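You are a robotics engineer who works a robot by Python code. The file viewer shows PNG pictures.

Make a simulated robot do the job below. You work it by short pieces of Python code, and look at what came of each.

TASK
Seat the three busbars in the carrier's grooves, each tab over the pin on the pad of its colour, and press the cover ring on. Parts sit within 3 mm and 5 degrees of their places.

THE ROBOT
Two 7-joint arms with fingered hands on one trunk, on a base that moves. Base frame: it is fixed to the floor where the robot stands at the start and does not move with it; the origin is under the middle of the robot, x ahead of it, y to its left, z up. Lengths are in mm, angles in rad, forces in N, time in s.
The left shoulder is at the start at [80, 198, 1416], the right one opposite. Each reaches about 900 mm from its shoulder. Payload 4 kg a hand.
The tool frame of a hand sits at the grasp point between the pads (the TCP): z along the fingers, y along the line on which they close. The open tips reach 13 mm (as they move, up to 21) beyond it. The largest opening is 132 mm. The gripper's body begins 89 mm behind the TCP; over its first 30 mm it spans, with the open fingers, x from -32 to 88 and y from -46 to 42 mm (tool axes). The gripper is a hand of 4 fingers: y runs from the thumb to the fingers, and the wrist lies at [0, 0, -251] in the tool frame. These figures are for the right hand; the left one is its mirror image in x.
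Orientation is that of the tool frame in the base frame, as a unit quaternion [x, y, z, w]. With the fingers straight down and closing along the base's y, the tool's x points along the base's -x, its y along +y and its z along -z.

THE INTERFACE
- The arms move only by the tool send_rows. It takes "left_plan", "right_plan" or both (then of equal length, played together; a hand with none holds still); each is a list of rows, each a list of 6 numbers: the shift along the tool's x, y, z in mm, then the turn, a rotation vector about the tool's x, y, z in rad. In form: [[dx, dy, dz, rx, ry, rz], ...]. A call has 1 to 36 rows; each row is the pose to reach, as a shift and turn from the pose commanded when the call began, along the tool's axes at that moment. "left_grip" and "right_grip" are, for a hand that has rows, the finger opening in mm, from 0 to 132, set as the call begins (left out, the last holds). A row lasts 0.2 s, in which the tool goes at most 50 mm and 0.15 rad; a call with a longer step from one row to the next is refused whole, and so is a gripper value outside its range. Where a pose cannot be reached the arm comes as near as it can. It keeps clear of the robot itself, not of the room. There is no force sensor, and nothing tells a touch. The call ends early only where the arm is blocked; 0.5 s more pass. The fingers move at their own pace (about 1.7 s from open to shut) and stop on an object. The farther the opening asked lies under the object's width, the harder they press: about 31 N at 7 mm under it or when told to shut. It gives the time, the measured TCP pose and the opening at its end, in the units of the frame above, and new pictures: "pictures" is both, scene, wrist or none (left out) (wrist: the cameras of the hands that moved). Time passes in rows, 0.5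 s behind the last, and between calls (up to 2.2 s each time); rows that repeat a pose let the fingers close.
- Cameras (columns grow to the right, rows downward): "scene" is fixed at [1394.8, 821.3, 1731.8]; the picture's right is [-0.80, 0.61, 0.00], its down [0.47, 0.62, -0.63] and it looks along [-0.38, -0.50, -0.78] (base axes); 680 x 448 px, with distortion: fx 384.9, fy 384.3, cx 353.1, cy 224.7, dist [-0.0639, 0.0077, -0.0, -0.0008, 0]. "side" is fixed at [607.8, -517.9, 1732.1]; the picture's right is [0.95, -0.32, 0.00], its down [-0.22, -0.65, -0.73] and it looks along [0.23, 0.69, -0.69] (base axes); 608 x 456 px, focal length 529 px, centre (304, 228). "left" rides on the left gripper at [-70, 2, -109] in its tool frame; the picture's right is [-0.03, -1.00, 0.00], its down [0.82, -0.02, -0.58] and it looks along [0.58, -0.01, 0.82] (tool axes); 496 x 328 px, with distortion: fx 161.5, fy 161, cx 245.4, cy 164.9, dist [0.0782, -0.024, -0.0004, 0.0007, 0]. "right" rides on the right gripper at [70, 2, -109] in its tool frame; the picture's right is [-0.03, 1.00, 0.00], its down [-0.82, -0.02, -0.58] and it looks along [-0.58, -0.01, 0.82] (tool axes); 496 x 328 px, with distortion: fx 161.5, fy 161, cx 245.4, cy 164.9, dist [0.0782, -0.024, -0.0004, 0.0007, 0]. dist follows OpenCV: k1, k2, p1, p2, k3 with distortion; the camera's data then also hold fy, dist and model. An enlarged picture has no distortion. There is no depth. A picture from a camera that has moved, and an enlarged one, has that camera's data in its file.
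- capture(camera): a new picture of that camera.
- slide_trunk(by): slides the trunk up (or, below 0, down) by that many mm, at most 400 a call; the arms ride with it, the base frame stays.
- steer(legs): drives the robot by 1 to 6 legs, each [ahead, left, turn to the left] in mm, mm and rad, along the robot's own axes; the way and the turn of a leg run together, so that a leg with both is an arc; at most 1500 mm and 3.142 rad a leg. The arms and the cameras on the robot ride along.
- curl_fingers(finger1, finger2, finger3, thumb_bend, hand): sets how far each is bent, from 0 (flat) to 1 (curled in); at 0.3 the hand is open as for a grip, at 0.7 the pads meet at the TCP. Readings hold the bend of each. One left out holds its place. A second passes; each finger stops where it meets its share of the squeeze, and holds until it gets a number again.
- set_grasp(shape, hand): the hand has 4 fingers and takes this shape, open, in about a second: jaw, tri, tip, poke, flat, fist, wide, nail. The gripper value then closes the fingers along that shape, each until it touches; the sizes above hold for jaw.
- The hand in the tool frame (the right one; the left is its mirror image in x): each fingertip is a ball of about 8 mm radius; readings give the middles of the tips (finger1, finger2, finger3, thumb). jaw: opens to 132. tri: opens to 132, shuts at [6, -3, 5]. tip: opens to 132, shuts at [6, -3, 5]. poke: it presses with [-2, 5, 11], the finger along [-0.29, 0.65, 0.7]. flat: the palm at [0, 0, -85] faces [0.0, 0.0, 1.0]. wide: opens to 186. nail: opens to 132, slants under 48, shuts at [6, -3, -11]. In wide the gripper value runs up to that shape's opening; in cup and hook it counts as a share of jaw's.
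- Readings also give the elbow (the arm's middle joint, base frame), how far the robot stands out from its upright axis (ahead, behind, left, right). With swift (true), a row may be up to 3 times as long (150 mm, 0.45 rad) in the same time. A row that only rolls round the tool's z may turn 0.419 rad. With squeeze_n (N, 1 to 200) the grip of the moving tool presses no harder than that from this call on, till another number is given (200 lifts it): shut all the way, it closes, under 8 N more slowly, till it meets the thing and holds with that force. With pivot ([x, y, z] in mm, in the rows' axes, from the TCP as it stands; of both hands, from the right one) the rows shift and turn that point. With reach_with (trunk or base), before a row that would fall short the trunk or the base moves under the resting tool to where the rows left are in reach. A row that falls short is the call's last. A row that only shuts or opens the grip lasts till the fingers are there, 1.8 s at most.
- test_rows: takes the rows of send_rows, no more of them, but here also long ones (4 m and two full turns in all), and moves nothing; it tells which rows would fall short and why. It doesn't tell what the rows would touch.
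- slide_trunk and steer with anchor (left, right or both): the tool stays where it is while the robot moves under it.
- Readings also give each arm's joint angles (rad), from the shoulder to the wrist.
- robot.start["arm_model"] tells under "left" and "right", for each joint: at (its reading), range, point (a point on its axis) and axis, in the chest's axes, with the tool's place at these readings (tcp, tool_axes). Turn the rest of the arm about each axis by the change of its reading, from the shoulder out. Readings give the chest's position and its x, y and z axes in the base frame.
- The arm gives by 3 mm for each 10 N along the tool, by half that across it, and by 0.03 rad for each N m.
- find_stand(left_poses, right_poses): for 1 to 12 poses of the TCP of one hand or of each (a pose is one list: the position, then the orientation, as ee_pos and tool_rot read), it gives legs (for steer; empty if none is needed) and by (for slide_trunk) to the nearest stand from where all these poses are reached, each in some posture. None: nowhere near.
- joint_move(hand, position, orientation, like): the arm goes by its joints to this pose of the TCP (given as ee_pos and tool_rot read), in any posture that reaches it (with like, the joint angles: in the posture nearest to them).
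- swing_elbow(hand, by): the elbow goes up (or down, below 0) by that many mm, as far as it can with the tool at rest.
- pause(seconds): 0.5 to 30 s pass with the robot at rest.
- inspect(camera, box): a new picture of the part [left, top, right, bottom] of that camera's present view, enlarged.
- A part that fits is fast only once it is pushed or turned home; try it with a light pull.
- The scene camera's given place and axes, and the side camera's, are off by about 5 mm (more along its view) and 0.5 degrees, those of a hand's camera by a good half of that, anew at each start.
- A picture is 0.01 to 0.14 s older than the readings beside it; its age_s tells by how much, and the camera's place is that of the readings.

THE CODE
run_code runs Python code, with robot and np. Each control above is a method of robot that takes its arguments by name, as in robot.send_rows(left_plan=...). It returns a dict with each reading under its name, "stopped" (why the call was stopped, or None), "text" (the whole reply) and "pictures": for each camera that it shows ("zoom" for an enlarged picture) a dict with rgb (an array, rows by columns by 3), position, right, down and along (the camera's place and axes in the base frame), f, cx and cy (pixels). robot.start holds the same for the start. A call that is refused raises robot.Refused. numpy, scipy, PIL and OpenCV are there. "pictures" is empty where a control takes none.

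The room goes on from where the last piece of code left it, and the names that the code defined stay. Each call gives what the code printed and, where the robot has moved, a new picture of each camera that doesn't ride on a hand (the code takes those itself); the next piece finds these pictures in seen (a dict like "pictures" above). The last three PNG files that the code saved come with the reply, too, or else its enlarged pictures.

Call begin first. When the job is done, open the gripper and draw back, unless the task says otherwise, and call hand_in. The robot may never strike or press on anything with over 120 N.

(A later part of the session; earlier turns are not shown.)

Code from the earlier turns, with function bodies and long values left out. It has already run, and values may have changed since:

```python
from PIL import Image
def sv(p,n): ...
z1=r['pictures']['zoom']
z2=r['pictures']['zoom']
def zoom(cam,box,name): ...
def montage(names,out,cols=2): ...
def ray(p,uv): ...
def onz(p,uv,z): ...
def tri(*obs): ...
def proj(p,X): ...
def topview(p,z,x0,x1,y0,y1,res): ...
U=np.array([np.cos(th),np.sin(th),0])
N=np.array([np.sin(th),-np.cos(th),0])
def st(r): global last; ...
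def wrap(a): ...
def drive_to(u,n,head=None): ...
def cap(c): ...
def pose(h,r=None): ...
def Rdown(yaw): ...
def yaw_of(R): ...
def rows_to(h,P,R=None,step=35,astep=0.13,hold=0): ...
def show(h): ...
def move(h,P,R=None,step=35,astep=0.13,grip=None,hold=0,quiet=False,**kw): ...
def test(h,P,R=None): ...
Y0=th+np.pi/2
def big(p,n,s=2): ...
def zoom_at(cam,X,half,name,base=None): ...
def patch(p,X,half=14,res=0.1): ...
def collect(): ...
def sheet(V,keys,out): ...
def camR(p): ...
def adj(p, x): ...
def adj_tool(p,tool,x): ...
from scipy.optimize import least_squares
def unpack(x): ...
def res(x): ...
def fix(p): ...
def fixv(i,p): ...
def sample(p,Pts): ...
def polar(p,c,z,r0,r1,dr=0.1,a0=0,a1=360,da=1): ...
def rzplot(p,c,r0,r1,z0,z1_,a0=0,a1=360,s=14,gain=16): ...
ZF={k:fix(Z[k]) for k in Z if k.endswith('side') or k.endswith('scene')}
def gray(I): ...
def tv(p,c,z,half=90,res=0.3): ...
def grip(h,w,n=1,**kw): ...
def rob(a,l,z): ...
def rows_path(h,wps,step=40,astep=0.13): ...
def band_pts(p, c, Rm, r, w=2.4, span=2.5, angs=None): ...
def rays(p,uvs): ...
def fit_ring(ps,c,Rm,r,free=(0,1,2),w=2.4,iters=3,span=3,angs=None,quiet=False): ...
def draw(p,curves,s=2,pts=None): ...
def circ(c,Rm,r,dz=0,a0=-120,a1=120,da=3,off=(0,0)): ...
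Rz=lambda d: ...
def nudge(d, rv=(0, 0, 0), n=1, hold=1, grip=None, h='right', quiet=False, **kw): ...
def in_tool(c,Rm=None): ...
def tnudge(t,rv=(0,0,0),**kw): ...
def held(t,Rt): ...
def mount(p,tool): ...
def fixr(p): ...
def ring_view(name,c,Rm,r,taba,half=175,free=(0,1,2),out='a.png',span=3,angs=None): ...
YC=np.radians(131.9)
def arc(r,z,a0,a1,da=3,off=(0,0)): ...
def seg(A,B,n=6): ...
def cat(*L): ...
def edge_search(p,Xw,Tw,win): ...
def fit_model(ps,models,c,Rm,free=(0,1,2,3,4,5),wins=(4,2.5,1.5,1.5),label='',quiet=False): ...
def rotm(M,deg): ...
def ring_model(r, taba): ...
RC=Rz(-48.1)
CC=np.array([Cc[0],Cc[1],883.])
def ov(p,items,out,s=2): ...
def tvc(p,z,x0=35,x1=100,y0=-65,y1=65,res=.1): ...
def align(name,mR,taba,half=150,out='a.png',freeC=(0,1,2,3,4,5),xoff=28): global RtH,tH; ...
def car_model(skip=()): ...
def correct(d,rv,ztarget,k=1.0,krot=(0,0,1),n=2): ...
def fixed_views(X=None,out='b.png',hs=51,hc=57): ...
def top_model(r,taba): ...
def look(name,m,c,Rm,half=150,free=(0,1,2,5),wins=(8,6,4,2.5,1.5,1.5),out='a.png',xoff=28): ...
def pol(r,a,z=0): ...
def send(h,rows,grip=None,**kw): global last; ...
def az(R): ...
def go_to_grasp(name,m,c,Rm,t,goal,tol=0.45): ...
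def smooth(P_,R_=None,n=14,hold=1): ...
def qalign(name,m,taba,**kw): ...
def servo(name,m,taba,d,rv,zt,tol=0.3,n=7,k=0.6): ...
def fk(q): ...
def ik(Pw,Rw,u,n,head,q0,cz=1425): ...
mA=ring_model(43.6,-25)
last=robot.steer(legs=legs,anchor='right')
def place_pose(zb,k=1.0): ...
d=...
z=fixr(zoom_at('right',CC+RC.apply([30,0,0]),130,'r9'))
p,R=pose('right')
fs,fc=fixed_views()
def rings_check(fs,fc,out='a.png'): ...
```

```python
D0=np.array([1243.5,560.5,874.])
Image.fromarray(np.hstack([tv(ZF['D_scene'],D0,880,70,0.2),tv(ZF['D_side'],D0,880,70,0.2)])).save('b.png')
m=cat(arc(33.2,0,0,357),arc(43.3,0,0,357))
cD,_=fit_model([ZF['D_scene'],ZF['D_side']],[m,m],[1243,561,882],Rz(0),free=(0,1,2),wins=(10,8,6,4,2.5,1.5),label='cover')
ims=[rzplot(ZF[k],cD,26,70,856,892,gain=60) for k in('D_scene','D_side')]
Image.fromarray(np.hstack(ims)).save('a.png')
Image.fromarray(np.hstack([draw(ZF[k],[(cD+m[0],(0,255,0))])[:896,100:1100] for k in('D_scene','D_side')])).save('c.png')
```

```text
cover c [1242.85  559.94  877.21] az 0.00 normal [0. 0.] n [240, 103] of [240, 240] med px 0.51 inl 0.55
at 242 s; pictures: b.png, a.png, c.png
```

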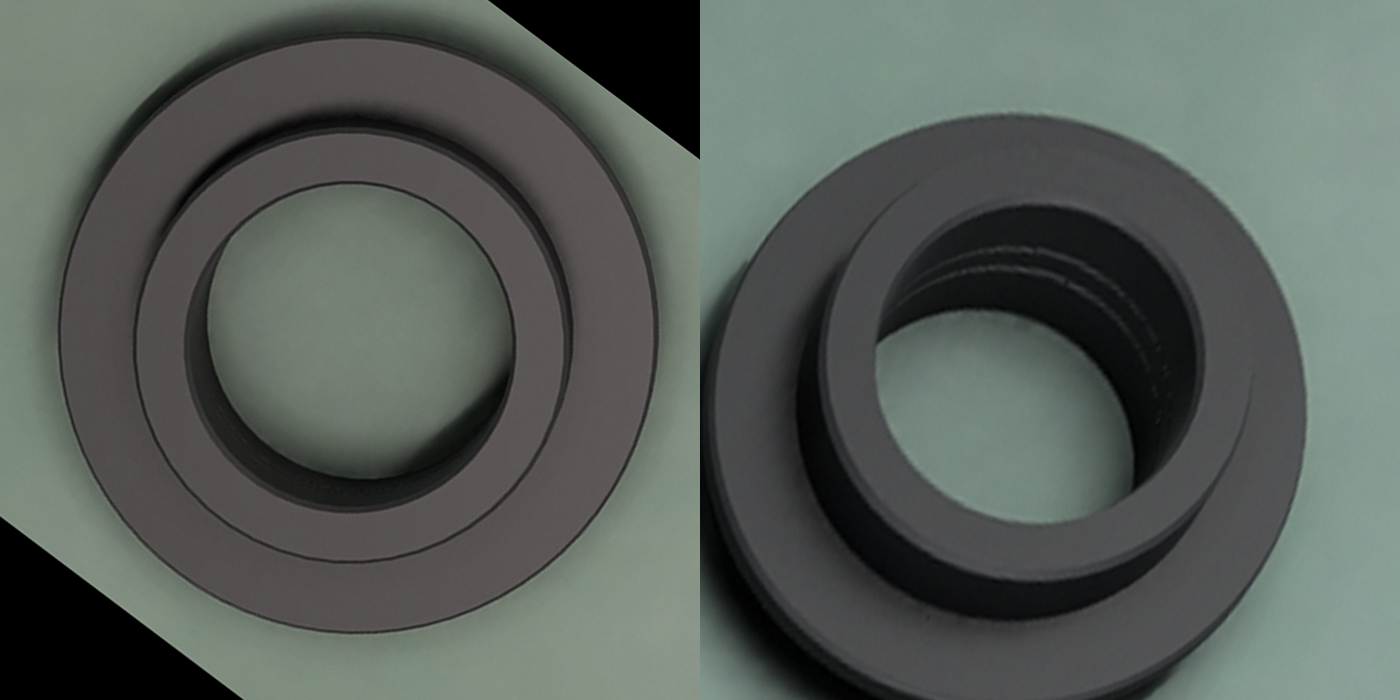

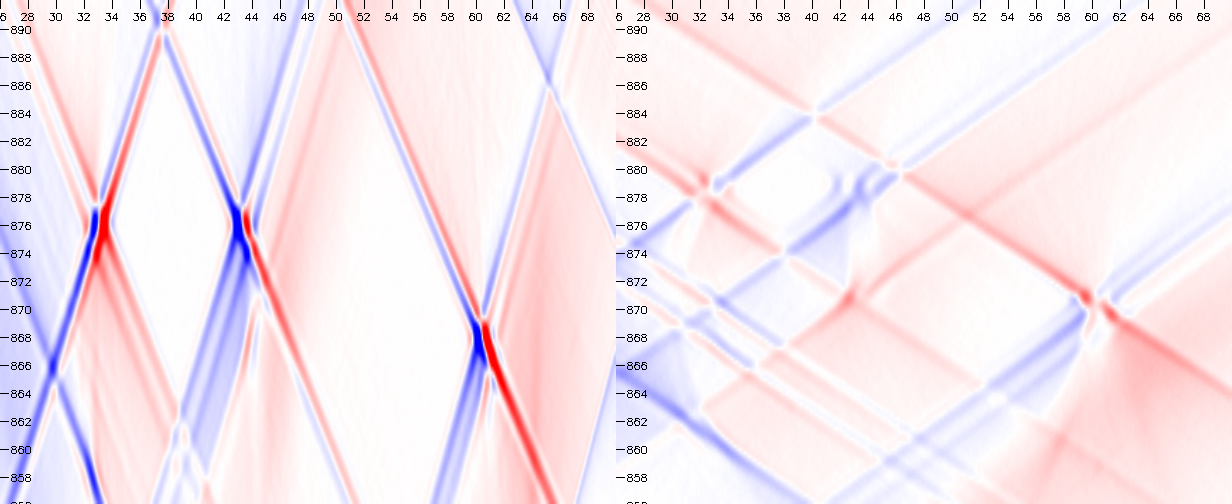

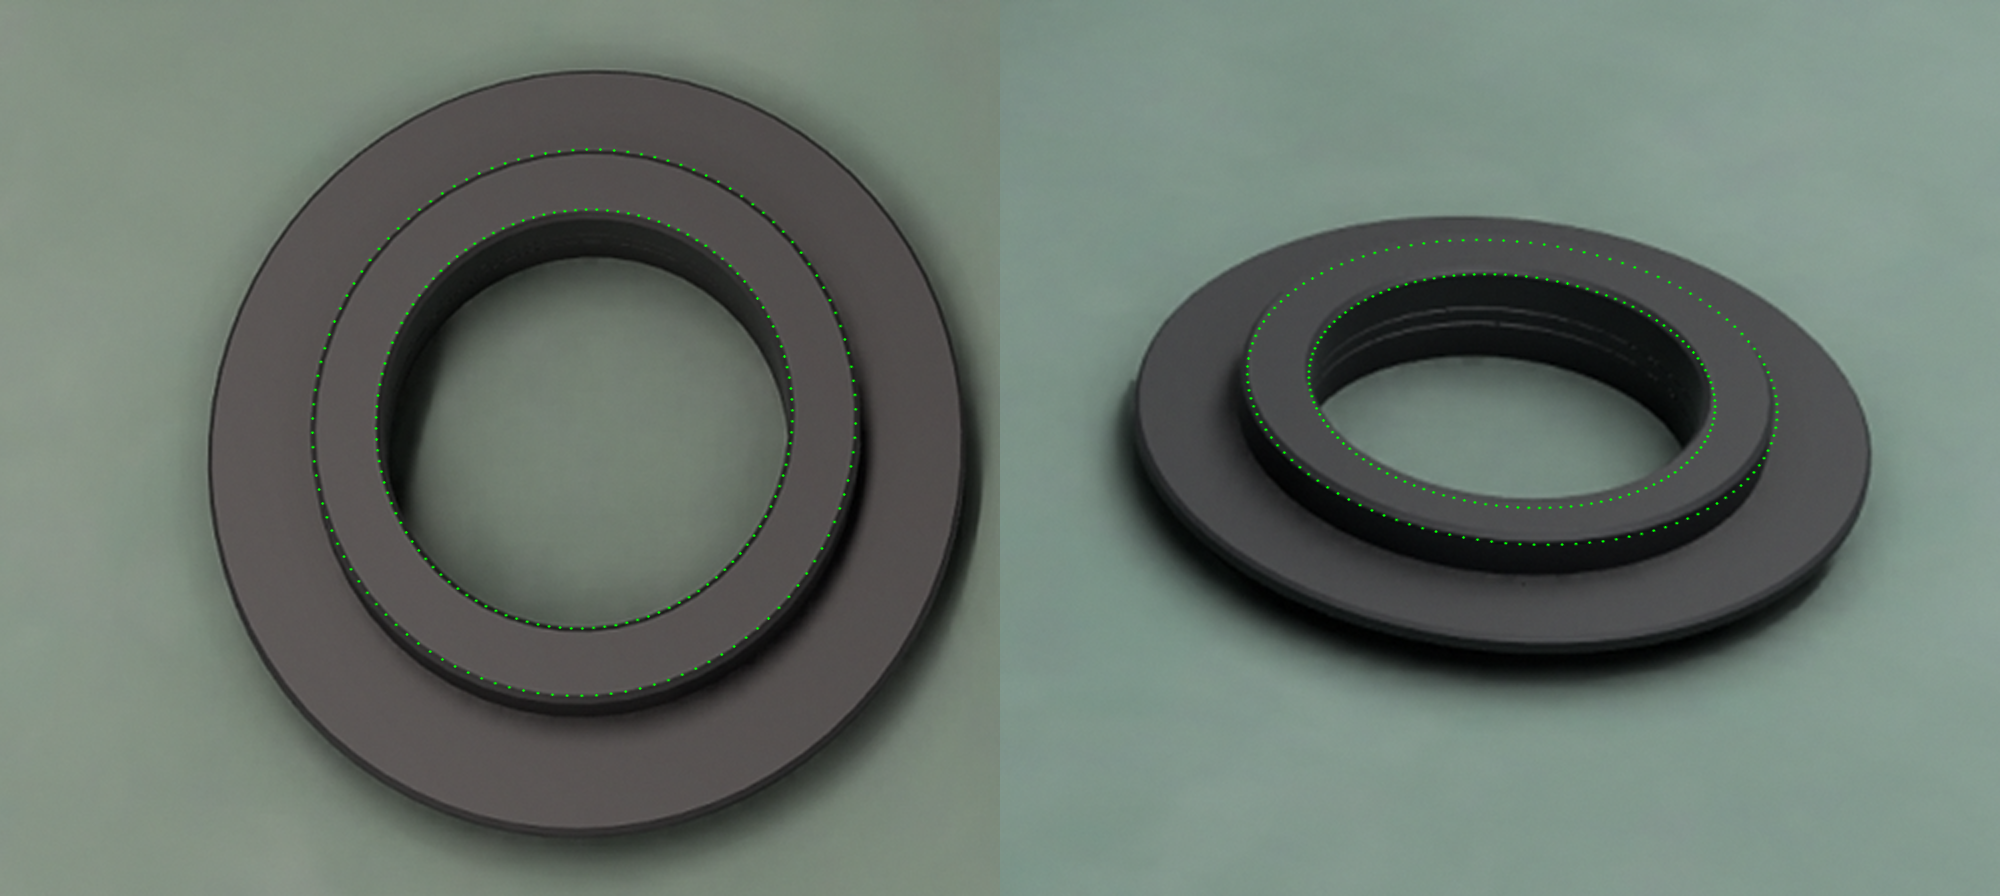

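```python
drive_to(1060,1025,Y0); show('right')
move('right',[cD[0],cD[1],985],Rdown(YC),grip=132)
move('right',[cD[0],cD[1],915],Rdown(YC),step=20,hold=2)
z=fixr(zoom_at('right',cD+RC.apply([15,0,-5]),135,'d1')); print(last['right_joint angles'])
def gam(p,g=0.55): q=dict(p); q['rgb']=(255*(p['rgb']/255.)**g).astype(np.uint8); return q
big(gam(z),'a.png')
```

```text
t 244.2 stopped None base (1473.0, -70.8, 2.282) u,n 1062 1024
t=244.2 right p=[1228.7  431.5 1032.7] u,n=1208.7,484.7 yaw=129.33 tilt=0.05,0.10 w=119.7 stopped=None
t=245.6 right p=[1243.1  559.   985.9] u,n=1303.5,398.2 yaw=131.95 tilt=0.01,-0.26 w=131.6 stopped=None
t=247.7 right p=[1243.4  558.1  915.2] u,n=1303.2,399.1 yaw=131.84 tilt=0.13,0.57 w=131.6 stopped=None
[0.073, 0.552, 0.325, 0.682, 2.534, 1.885, 0.88]
at 248 s; pictures: scene, side, a.png
```

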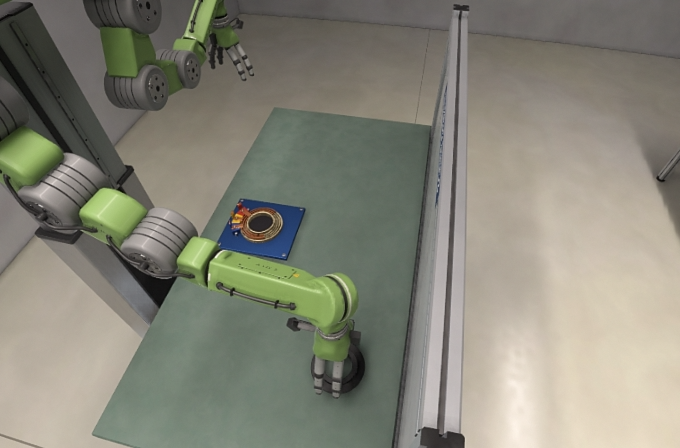

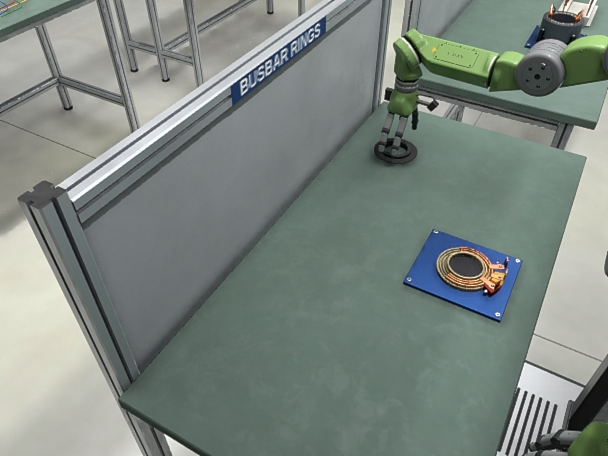

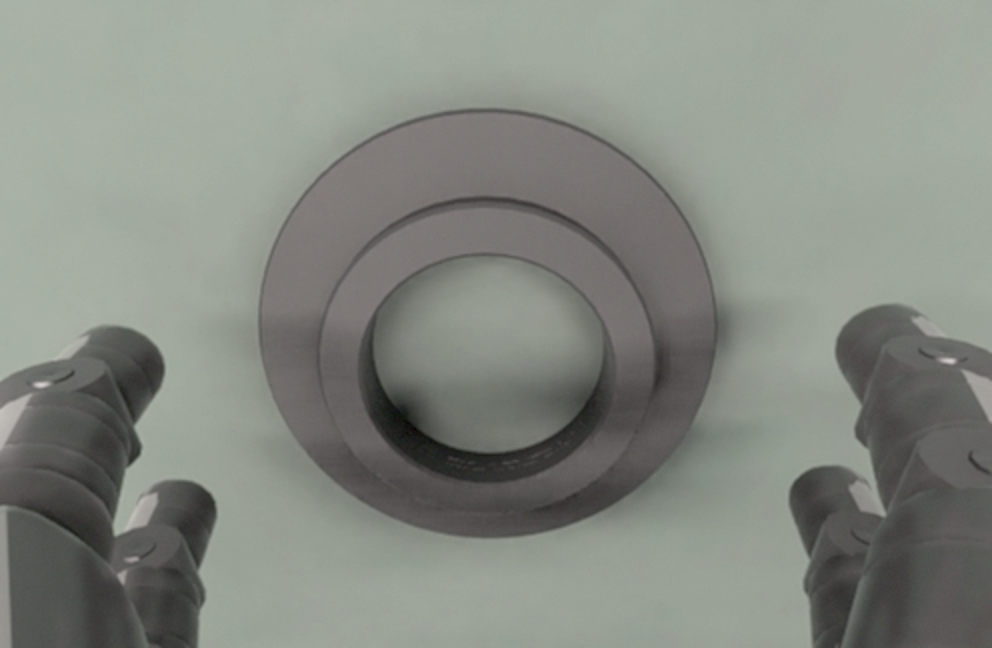

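```python
def fit_circle(p,c,r,a0,a1,free,Rm=RC,wins=(6,4,2.5,1.5,1.5)):
    c=np.array(c,float)
    for win in wins:
        X,T=arc(1,0,a0,a1,2); q,n,ok=edge_search(p,c+Rm.apply(X*r),Rm.apply(T),win); X,q,n=X[ok],q[ok],n[ok]
        def un(x): f=np.zeros(4); f[list(free)]=x; return c+f[:3],r+f[3]
        s=least_squares(lambda x:((proj(p,un(x)[0]+Rm.apply(X*un(x)[1]))-q)*n).sum(1),np.zeros(len(free)),loss='cauchy',f_scale=max(.3,win/5)); c,r=un(s.x)
    print(c,round(r,2),'n',len(X),'med %.2f'%np.median(np.abs(s.fun))); return c,r
print('scene flange'); fit_circle(ZF['D_scene'],[cD[0],cD[1],869],60.6,0,358,(0,1,3))
print('side flange far half'); fit_circle(ZF['D_side'],[cD[0],cD[1],869.5],60.6,15,200,(0,1,3))
print('hand flange'); cf,_=fit_circle(z,[cD[0],cD[1],869.5],60.6,0,358,(0,1,2),wins=(10,8,6,4,2.5,1.5))
print('hand bore top near'); fit_circle(z,cf+[0,0,8],32.3,-65,65,(2,3))
print('hand bore bottom far'); fit_circle(z,cf+[0,0,-8],32.3,95,265,(2,3))
print('hand collar'); fit_circle(z,cf+[0,0,8],43.5,60,300,(2,3))
print(in_tool(cf))
```

```text
scene flange
[1242.78  560.01  869.  ] 60.3 n 180 med 0.21
side flange far half
[1242.9   561.38  869.5 ] 60.34 n 93 med 0.13
hand flange
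[1243.76  563.68  869.09] 60.6 n 180 med 0.13
hand bore top near
[1243.76  563.68  877.57] 33.13 n 66 med 0.13
hand bore bottom far
[1243.76  563.68  860.74] 32.27 n 85 med 0.01
hand collar
[1243.76  563.68  878.53] 42.71 n 84 med 0.25
[-3.64 -3.61 46.17]
at 248 s; pictures: none, as the robot has not moved
```

```python
a=np.arange(0,358,3.); X,T=arc(60.3,0,0,357); aa=np.abs((a+180)%360-180); k=~((aa>66)&(aa<84))&~((aa>98)&(aa<116))
mD=cat((X[k],T[k]),arc(32.1,-8.4,100,260,4),arc(32.7,8.5,-60,60,4))
def lookD(name,c,Rm,free=(0,1,2),wins=(6,4,2.5,1.5),out='a.png'):
    z=fixr(zoom_at('right',c+Rm.apply([22,0,0]),170,name))
    c,Rm=fit_model([z],[mD],c,Rm,free=free,wins=wins,label=name); t,Rt=in_tool(c,Rm)
    print('  in tool',t,'tilt',np.degrees(Rt.apply([0,0,-1])[:2]))
    if out: ov(gam(z,.7),[(c,Rm,mD,(0,255,0))],out)
    return c,Rm,t,Rt
c,Rm,t,Rt=lookD('d1',cf+[0,0,.8],RC,out=None)
goal=np.array([1.2,-1.2,4.2])
move('right',pose('right')[0]+pose('right')[1].apply(t-goal-[0,0,12]),Rdown(YC),step=12,hold=2)
c,Rm,t,Rt=lookD('d2',c,RC,wins=(9,6,4,2.5,1.5),out=None)
tnudge(t-goal-[0,0,2],n=3,hold=2)
for i in range(4):
    c,Rm,t,Rt=lookD('d2',c,RC)
    if abs(t[2]-goal[2])<0.4 and np.abs(t-goal)[:2].max()<1.3: break
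    tnudge((t-goal)*[.7,.7,.8],n=1,hold=2)
print(last['right_fingertips'])
```

```text
d1 c [1244.14  563.37  869.77] az -48.10 normal [0. 0.] n [170] of [170] med px 0.15 inl 0.90
  in tool [-3.17 -3.69 45.49] tilt [0.34 0.48]
t=248.8 right p=[1240.7  564.6  886.3] u,n=1305.4,392.4 yaw=131.99 tilt=-0.21,0.09 w=131.6 stopped=None
d2 c [1241.73  565.08  869.57] az -48.10 normal [0. 0.] n [166] of [170] med px 0.13 inl 0.88
  in tool [ 0.39 -1.11 16.73] tilt [ 0.21 -0.09]
t=249.9 right p=[1239.8  565.9  877.1] u,n=1305.6,390.9 yaw=132.10 tilt=-0.21,0.09 w=131.6 stopped=None
d2 c [1241.85  564.85  870.66] az -48.10 normal [0. 0.] n [165] of [170] med px 0.13 inl 0.85
  in tool [ 2.18 -0.83  6.43] tilt [ 0.21 -0.09]
t=250.6 right p=[1240.9  563.6  875. ] u,n=1304.9,393.3 yaw=132.10 tilt=-0.21,0.09 w=131.6 stopped=None
d2 c [1242.74  563.22  870.14] az -48.10 normal [0. 0.] n [166] of [170] med px 0.14 inl 0.86
  in tool [ 1.53 -1.12  4.85] tilt [ 0.21 -0.09]
t=251.3 right p=[1240.9  563.5  875. ] u,n=1304.8,393.4 yaw=132.10 tilt=-0.21,0.09 w=131.6 stopped=None
d2 c [1242.68  563.14  870.15] az -48.10 normal [0. 0.] n [166] of [170] med px 0.14 inl 0.86
  in tool [ 1.47 -1.09  4.85] tilt [ 0.21 -0.09]
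t=252.0 right p=[1241.1  564.7  875. ] u,n=1305.8,392.6 yaw=132.10 tilt=-0.21,0.09 w=131.6 stopped=None
d2 c [1242.62  565.02  870.85] az -48.10 normal [0. 0.] n [166] of [170] med px 0.14 inl 0.89
  in tool [ 0.8  -1.35  4.14] tilt [ 0.21 -0.09]
[[18.3, 73.5, 5.1], [-18.1, 73.8, 5.1], [-17.3, -73.5, 5.0], [17.5, -74.5, 5.1]]
at 252 s; pictures: scene, side, a.png
```

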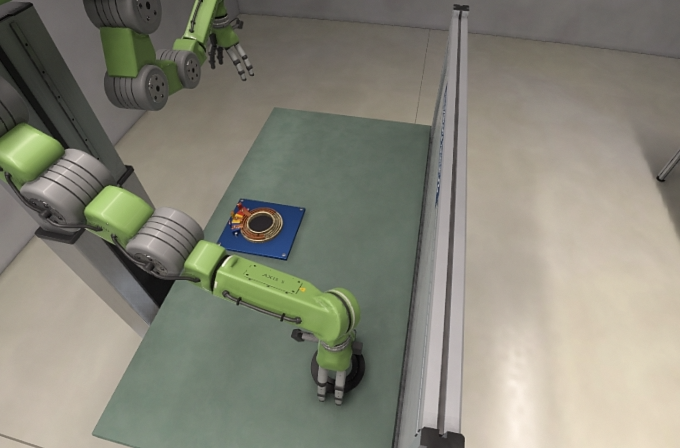

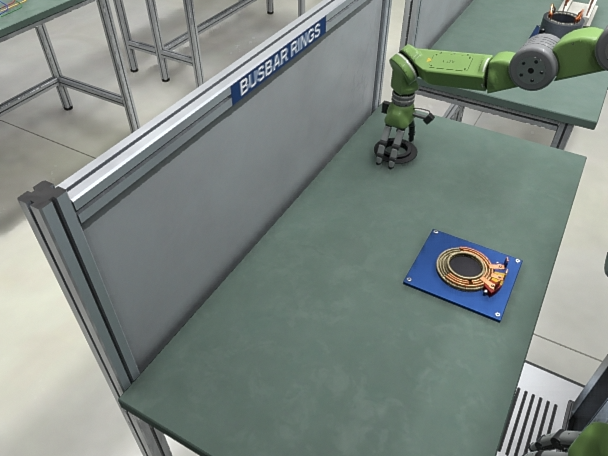

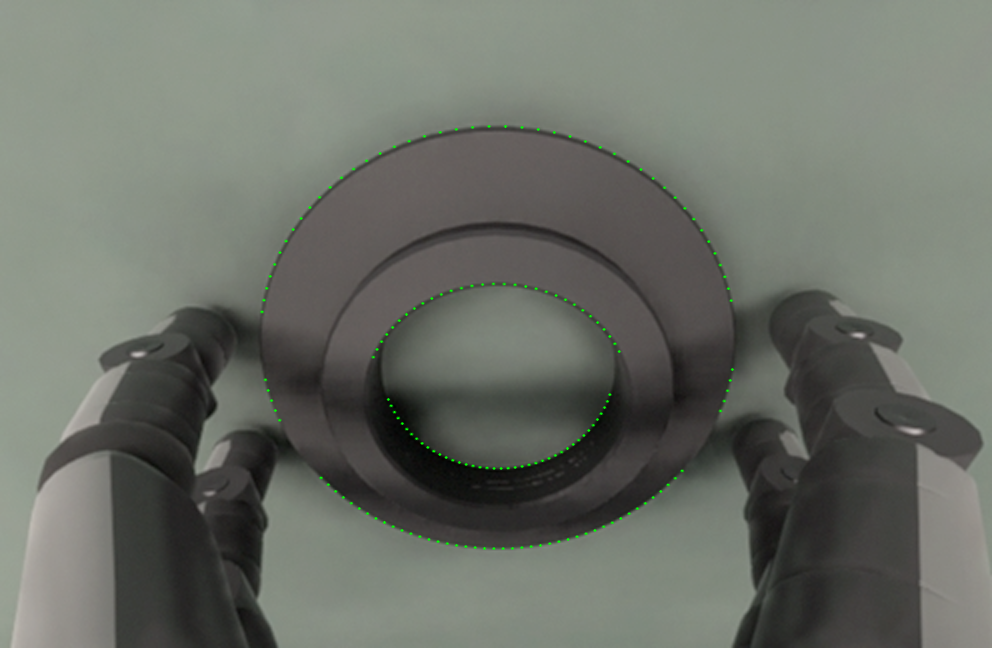

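```python
grip('right',102,squeeze_n=12); grip('right',None,2)
c,Rm,t,Rt=lookD('d3',c,RC,free=(0,1,2,3,4),out=None)
nudge([0,0,5],n=2,hold=2)
c,Rm,tH,RtH=lookD('d3',*held(t,Rt),free=(0,1,2,3,4),out=None)
p,R=pose('right'); wp=[(p-U*50,R),(p,R),(p+N*50,None),(p,None),(p,None)]
send('right',rows_path('right',wp,step=25)); show('right')
c,Rm,tH,RtH=lookD('d4',*held(tH,RtH),free=(0,1,2,3,4)); print(last['right_fingertips'])
```

```text
right w 115.7 bend [0.37, 0.37, 0.36, 0.35] tips [[18.1, 62.4, 7.1], [-17.9, 63.0, 6.3], [-17.4, -63.2, 6.3], [18.4, -63.9, 6.8]]
right w 115.7 bend [0.37, 0.37, 0.36, 0.35] tips [[18.1, 62.4, 7.1], [-17.9, 63.0, 6.3], [-17.4, -63.2, 6.3], [18.4, -63.9, 6.8]]
d3 c [1242.41  564.51  871.26] az -48.10 normal [-0.46  0.31] n [164] of [170] med px 0.14 inl 0.90
  in tool [ 0.8  -1.33  4.24] tilt [ 0.8  -0.12]
t=255.6 right p=[1240.9  563.6  880.6] u,n=1304.9,393.3 yaw=131.99 tilt=-0.21,0.09 w=115.7 stopped=None
d3 c [1242.38  563.78  875.91] az -48.20 normal [-0.01  0.15] n [164] of [170] med px 0.13 inl 0.87
  in tool [ 0.87 -1.22  4.68] tilt [0.32 0.  ]
t=259.0 right p=[1240.7  563.7  879.5] u,n=1304.8,393.1 yaw=131.95 tilt=-0.45,-0.17 w=116.0 stopped=None
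d4 c [1241.88  563.74  874.51] az -48.25 normal [0.1  0.28] n [163] of [170] med px 0.15 inl 0.88
  in tool [ 0.78 -0.94  4.99] tilt [ 0.31 -0.19]
[[18.1, 62.4, 7.1], [-18.3, 62.9, 7.2], [-17.4, -63.2, 6.3], [17.8, -64.5, 7.1]]
at 259 s; pictures: scene, side, a.png
```

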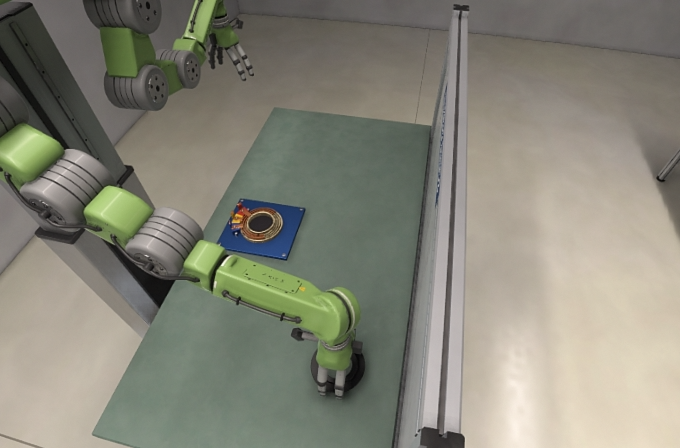

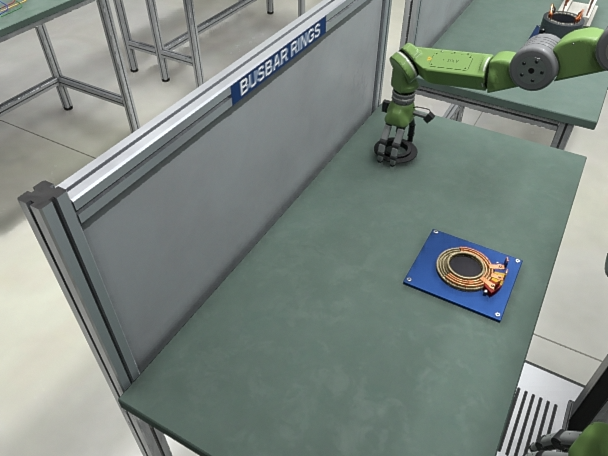

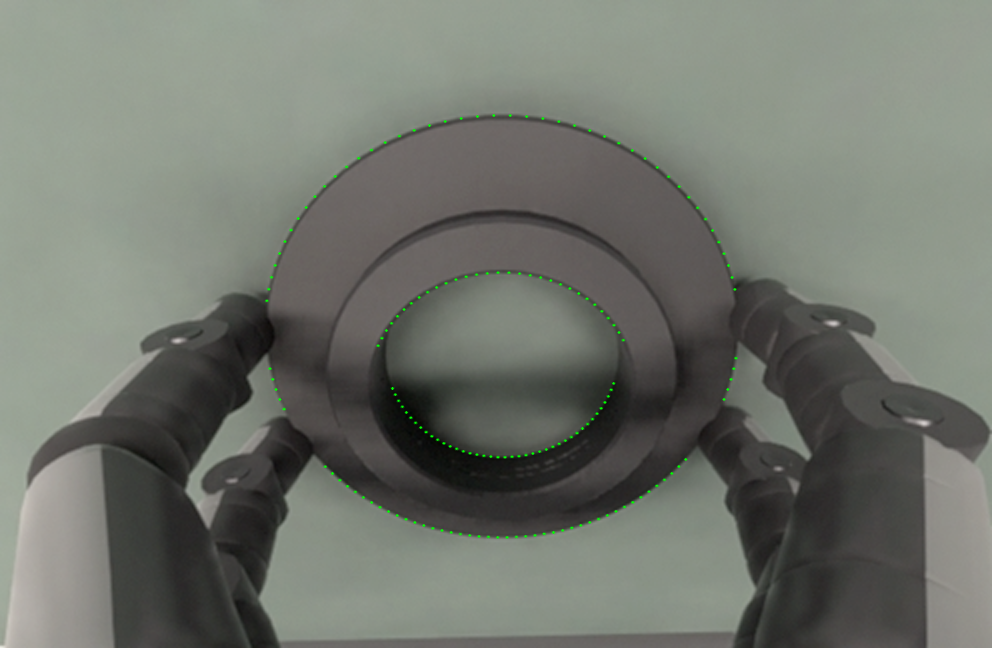

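```python
p,R=pose('right'); Pm=1130*U+520*N+[0,0,884]
smooth([p[0],p[1],884],R,n=2,hold=0)
for s_ in(0.5,1):
    q=p+(Pm-p)*s_; q[2]=884; smooth(q,Rdown(YC),n=10)
    c,Rm,tH,RtH=lookD('d5',*held(tH,RtH),free=(0,1,2,3,4),wins=(3,2,1.5)); print(last['right_fingertips'])
x,y,h=last['robot x, y, heading']; T=900*U+1098*N; dd=T[:2]-np.array([x,y])
assert tH[2]<5.5
last=robot.steer(legs=[[float(dd@[np.cos(h),np.sin(h)]),float(dd@[-np.sin(h),np.cos(h)]),0]],anchor='right'); st(last); show('right')
c,Rm,tH,RtH=lookD('d5',*held(tH,RtH),free=(0,1,2,3,4),wins=(3,2,1.5)); print(last['right_fingertips'])
```

```text
t=260.7 right p=[1240.6  564.5  882.8] u,n=1305.3,392.4 yaw=131.95 tilt=-0.45,-0.17 w=116.0 stopped=None
t=263.4 right p=[1217.6  457.1  885.1] u,n=1217.2,458.1 yaw=131.95 tilt=0.26,0.01 w=115.9 stopped=None
d5 c [1218.85  457.24  880.12] az -48.25 normal [-0.51  0.03] n [144] of [170] med px 0.18 inl 0.90
  in tool [ 0.72 -1.01  4.98] tilt [ 0.2  -0.16]
[[18.1, 62.4, 7.1], [-18.3, 62.9, 7.2], [-17.4, -63.2, 6.3], [17.8, -64.5, 7.1]]
t=266.1 right p=[1191.5  352.5  883. ] u,n=1128.7,519.6 yaw=131.84 tilt=0.06,-0.15 w=115.9 stopped=None
d5 c [1192.5   352.42  877.93] az -48.36 normal [-0.4   0.29] n [151] of [170] med px 0.16 inl 0.91
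  in tool [ 0.71 -0.69  5.07] tilt [ 0.33 -0.16]
[[18.1, 62.4, 7.1], [-18.3, 62.9, 7.2], [-17.6, -62.8, 6.3], [17.8, -64.5, 7.1]]
t 270.5 stopped None base (1399.0, -230.5, 2.285) u,n 901 1095
t=270.5 right p=[1191.9  352.5  882.8] u,n=1129.0,519.9 yaw=131.84 tilt=0.01,-0.26 w=115.8 stopped=None
d5 c [1193.    352.46  877.74] az -48.35 normal [-0.11  0.29] n [143] of [170] med px 0.21 inl 0.90
  in tool [ 0.75 -0.81  5.06] tilt [ 0.09 -0.05]
[[18.1, 62.4, 7.1], [-17.9, 62.6, 6.1], [-18.0, -63.8, 6.3], [17.8, -64.5, 7.1]]
at 270 s; pictures: scene, side, a.png
```

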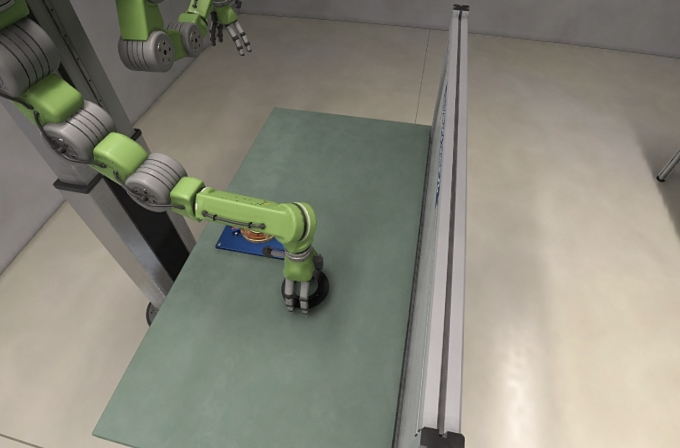

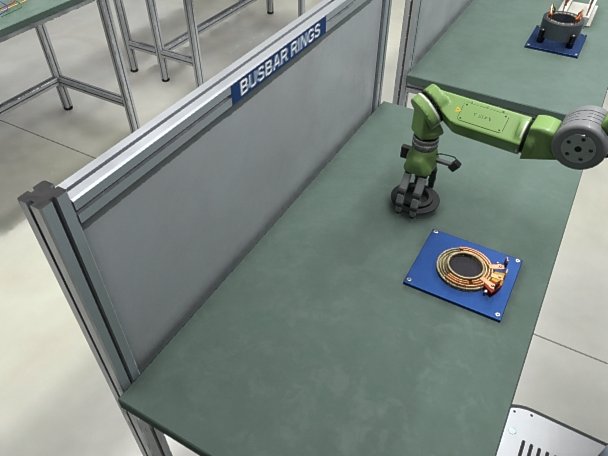

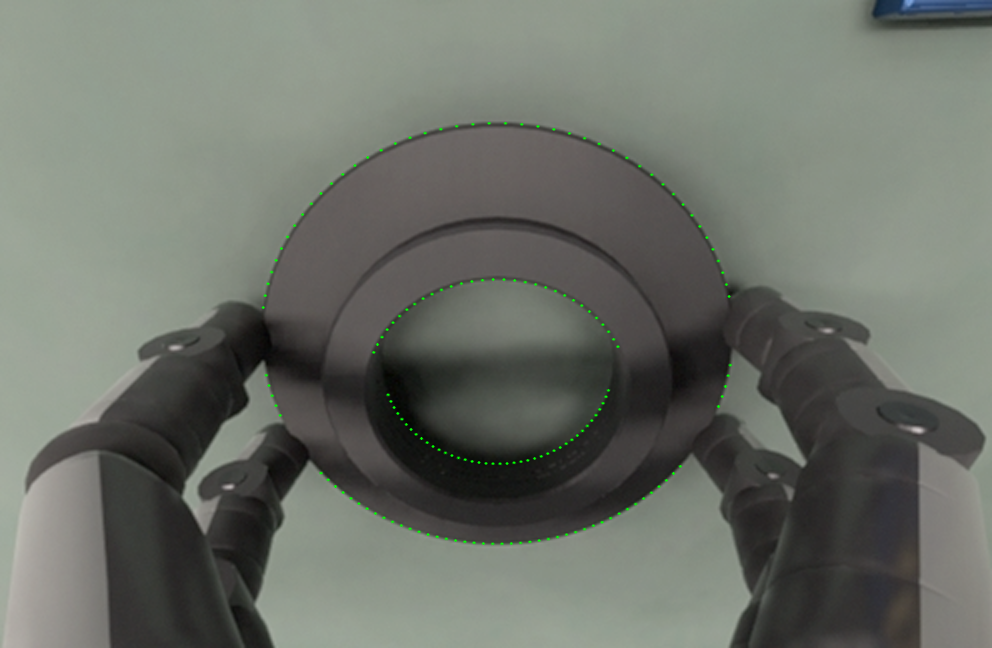

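```python
hub=cat(arc(35.6,7.7,0,357),arc(39.2,8.7,0,357))
def plate_model():
    L=[]
    for a in(-12.5,12.5): L.append(rotm(seg([66,0,6],[81,0,6],7),a))
    for sx in(-1,1):
        for sg in(-1,1): L.append(arc(2.5,-8.8,0,330,30,(sx*94.3,sg*84.4)))
    return cat(*L)
for nm,ps in[('start',[fix(z1),fix(z2)]),('now',[fs,fc])]:
    ch,_=fit_model(ps,[hub,hub],CC,RC,free=(0,1,2),wins=(3,2,1.5),label=nm+' hub')
    cp,_=fit_model(ps,[plate_model()]*2,CC,RC,free=(0,1,2),wins=(3,2,1.5),label=nm+' plate')
    print(RC.inv().apply(ch-cp))
Image.fromarray(np.hstack([draw(p,[(ch+RC.apply(hub[0]),(255,0,0)),(cp+RC.apply(plate_model()[0]),(0,255,0))])[:896,100:1100] for p in(fs,fc)])).save('a.png')
```

```text
start hub c [1185.61  103.01  883.22] az -48.10 normal [0. 0.] n [238, 238] of [240, 240] med px 0.24 inl 0.92
start plate c [1185.64  102.88  883.52] az -48.10 normal [0. 0.] n [51, 59] of [62, 62] med px 0.46 inl 0.55
[-0.12  0.06 -0.3 ]
now hub c [1185.14  102.7   883.23] az -48.10 normal [0. 0.] n [239, 240] of [240, 240] med px 0.25 inl 0.93
now plate c [1185.41  102.71  883.54] az -48.10 normal [0. 0.] n [31, 48] of [62, 62] med px 0.31 inl 0.59
[-0.17 -0.2  -0.32]
at 270 s; pictures: a.png
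```

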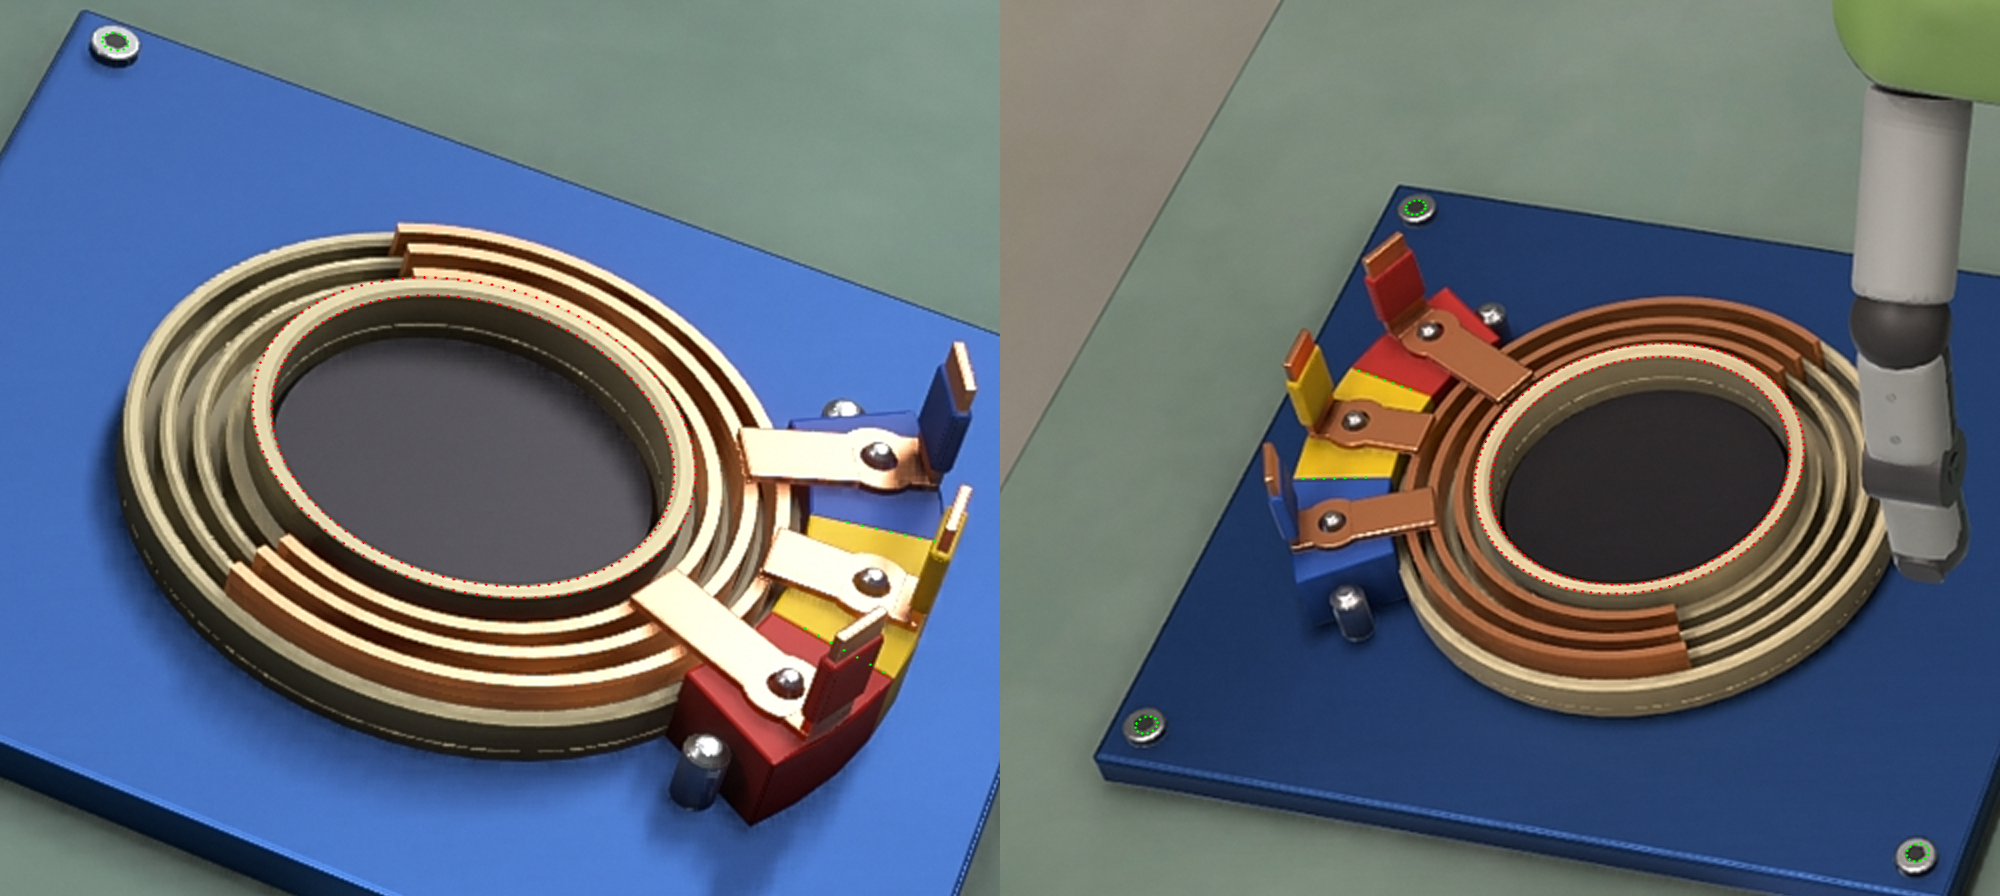

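```python
HUB=np.array([1185.15,102.75,891.8])
Rp=Rdown(YC); p,R=pose('right')
P_=HUB+[0,0,8.7+14]-Rp.apply(tH)
smooth([p[0],p[1],P_[2]],Rp,n=6,hold=0); smooth(P_,Rp,n=22,hold=1); assert last['right_gripper_width']>112
def vis_ok(p,X,c):
    return np.ones(len(X),bool)
def front_model():
    L=[]
    for a in(-34.7,-12.5,12.5,34.7): L.append(rotm(seg([68,0,6],[80,0,6],7),a))
    for a in(-25,0,25): L.append(rotm(arc(3.2,8.4,0,330,30,(72.4,0)),a)); L+= [rotm(arc(7.4,8.4,sg*90-30,sg*90+30,15,(72.4,0)),a) for sg in(-1,1)]
    for sg in(-1,1): L.append(arc(2.5,-8.8,0,330,30,(-94.3,sg*84.4)))
    return cat(*L)
def cover_fixed(c0,Rm0,free=(0,1,2),out='b.png',wins=(5,3,2,1.5)):
    fs,fc=fixed_views(out='c.png'); ms=[]
    for p in(fs,fc):
        v=RC.inv().apply(np.array(p['position'])-c0); a0=np.degrees(np.arctan2(v[1],v[0]))
        ms.append(cat(arc(60.3,0,a0+80,a0+280,2),arc(60.3,-2.2,a0-78,a0+78,2)))
    c,Rm=fit_model([fs,fc],ms,c0,Rm0,free=free,wins=wins,label='cover(fixed cams)')
    print('  plug bottom vs hub top',RC.inv().apply(c+Rm.apply([0,0,-8.7])-HUB))
    Image.fromarray(np.hstack([draw(p,[(c+Rm.apply(m[0]),(0,255,0))])[:896,100:1100] for p,m in zip((fs,fc),ms)])).save(out)
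    return c,Rm
def alignD(name,out='a.png',fitc=True):
    global tH,RtH
    c0,R0=held(tH,RtH); z=fixr(zoom_at('right',c0+R0.apply([28,0,0]),170,name))
    c,Rm=fit_model([z],[mD],c0,R0,free=(0,1,2,3,4),wins=(3,2,1.5),label='cover'); tH,RtH=in_tool(c,Rm)
    mF=front_model(); cc,Rc=fit_model([z],[mF],CC,RC,free=(0,1,2,5),wins=(6,4,3,2,1.5),label='pads')
    d=RC.inv().apply(c+Rm.apply([0,0,-8.7])-(cc+HUB-CC)); print('  in tool',tH,'plug bottom vs hub top',d)
    ov(z,[(c,Rm,mD,(0,255,0)),(cc,Rc,mF,(255,0,255))],out); return d,c,Rm
d,c,Rm=alignD('d6')
c2_,_=cover_fixed(c,Rm)
```

```text
t=271.9 right p=[1192.   352.1  920.9] u,n=1128.8,520.2 yaw=131.84 tilt=-0.05,-0.10 w=116.2 stopped=None
t=276.9 right p=[1185.   101.5  918.3] u,n=958.5,704.2 yaw=131.84 tilt=0.10,-0.05 w=115.1 stopped=None
cover c [1186.3   101.48  913.05] az -48.35 normal [-0.17 -0.03] n [166] of [170] med px 0.22 inl 0.89
pads c [1185.24  101.75  883.19] az -48.16 normal [0. 0.] n [116] of [118] med px 0.39 inl 0.70
  in tool [ 0.87 -0.95  5.26] plug bottom vs hub top [ 0.93  1.34 12.36]
cover(fixed cams) c [1185.69  102.54  914.38] az -48.35 normal [-0.17 -0.03] n [136, 120] of [180, 180] med px 0.24 inl 0.80
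  plug bottom vs hub top [ 0.54  0.28 13.88]
at 277 s; pictures: scene, side, a.png, c.png, b.png
```

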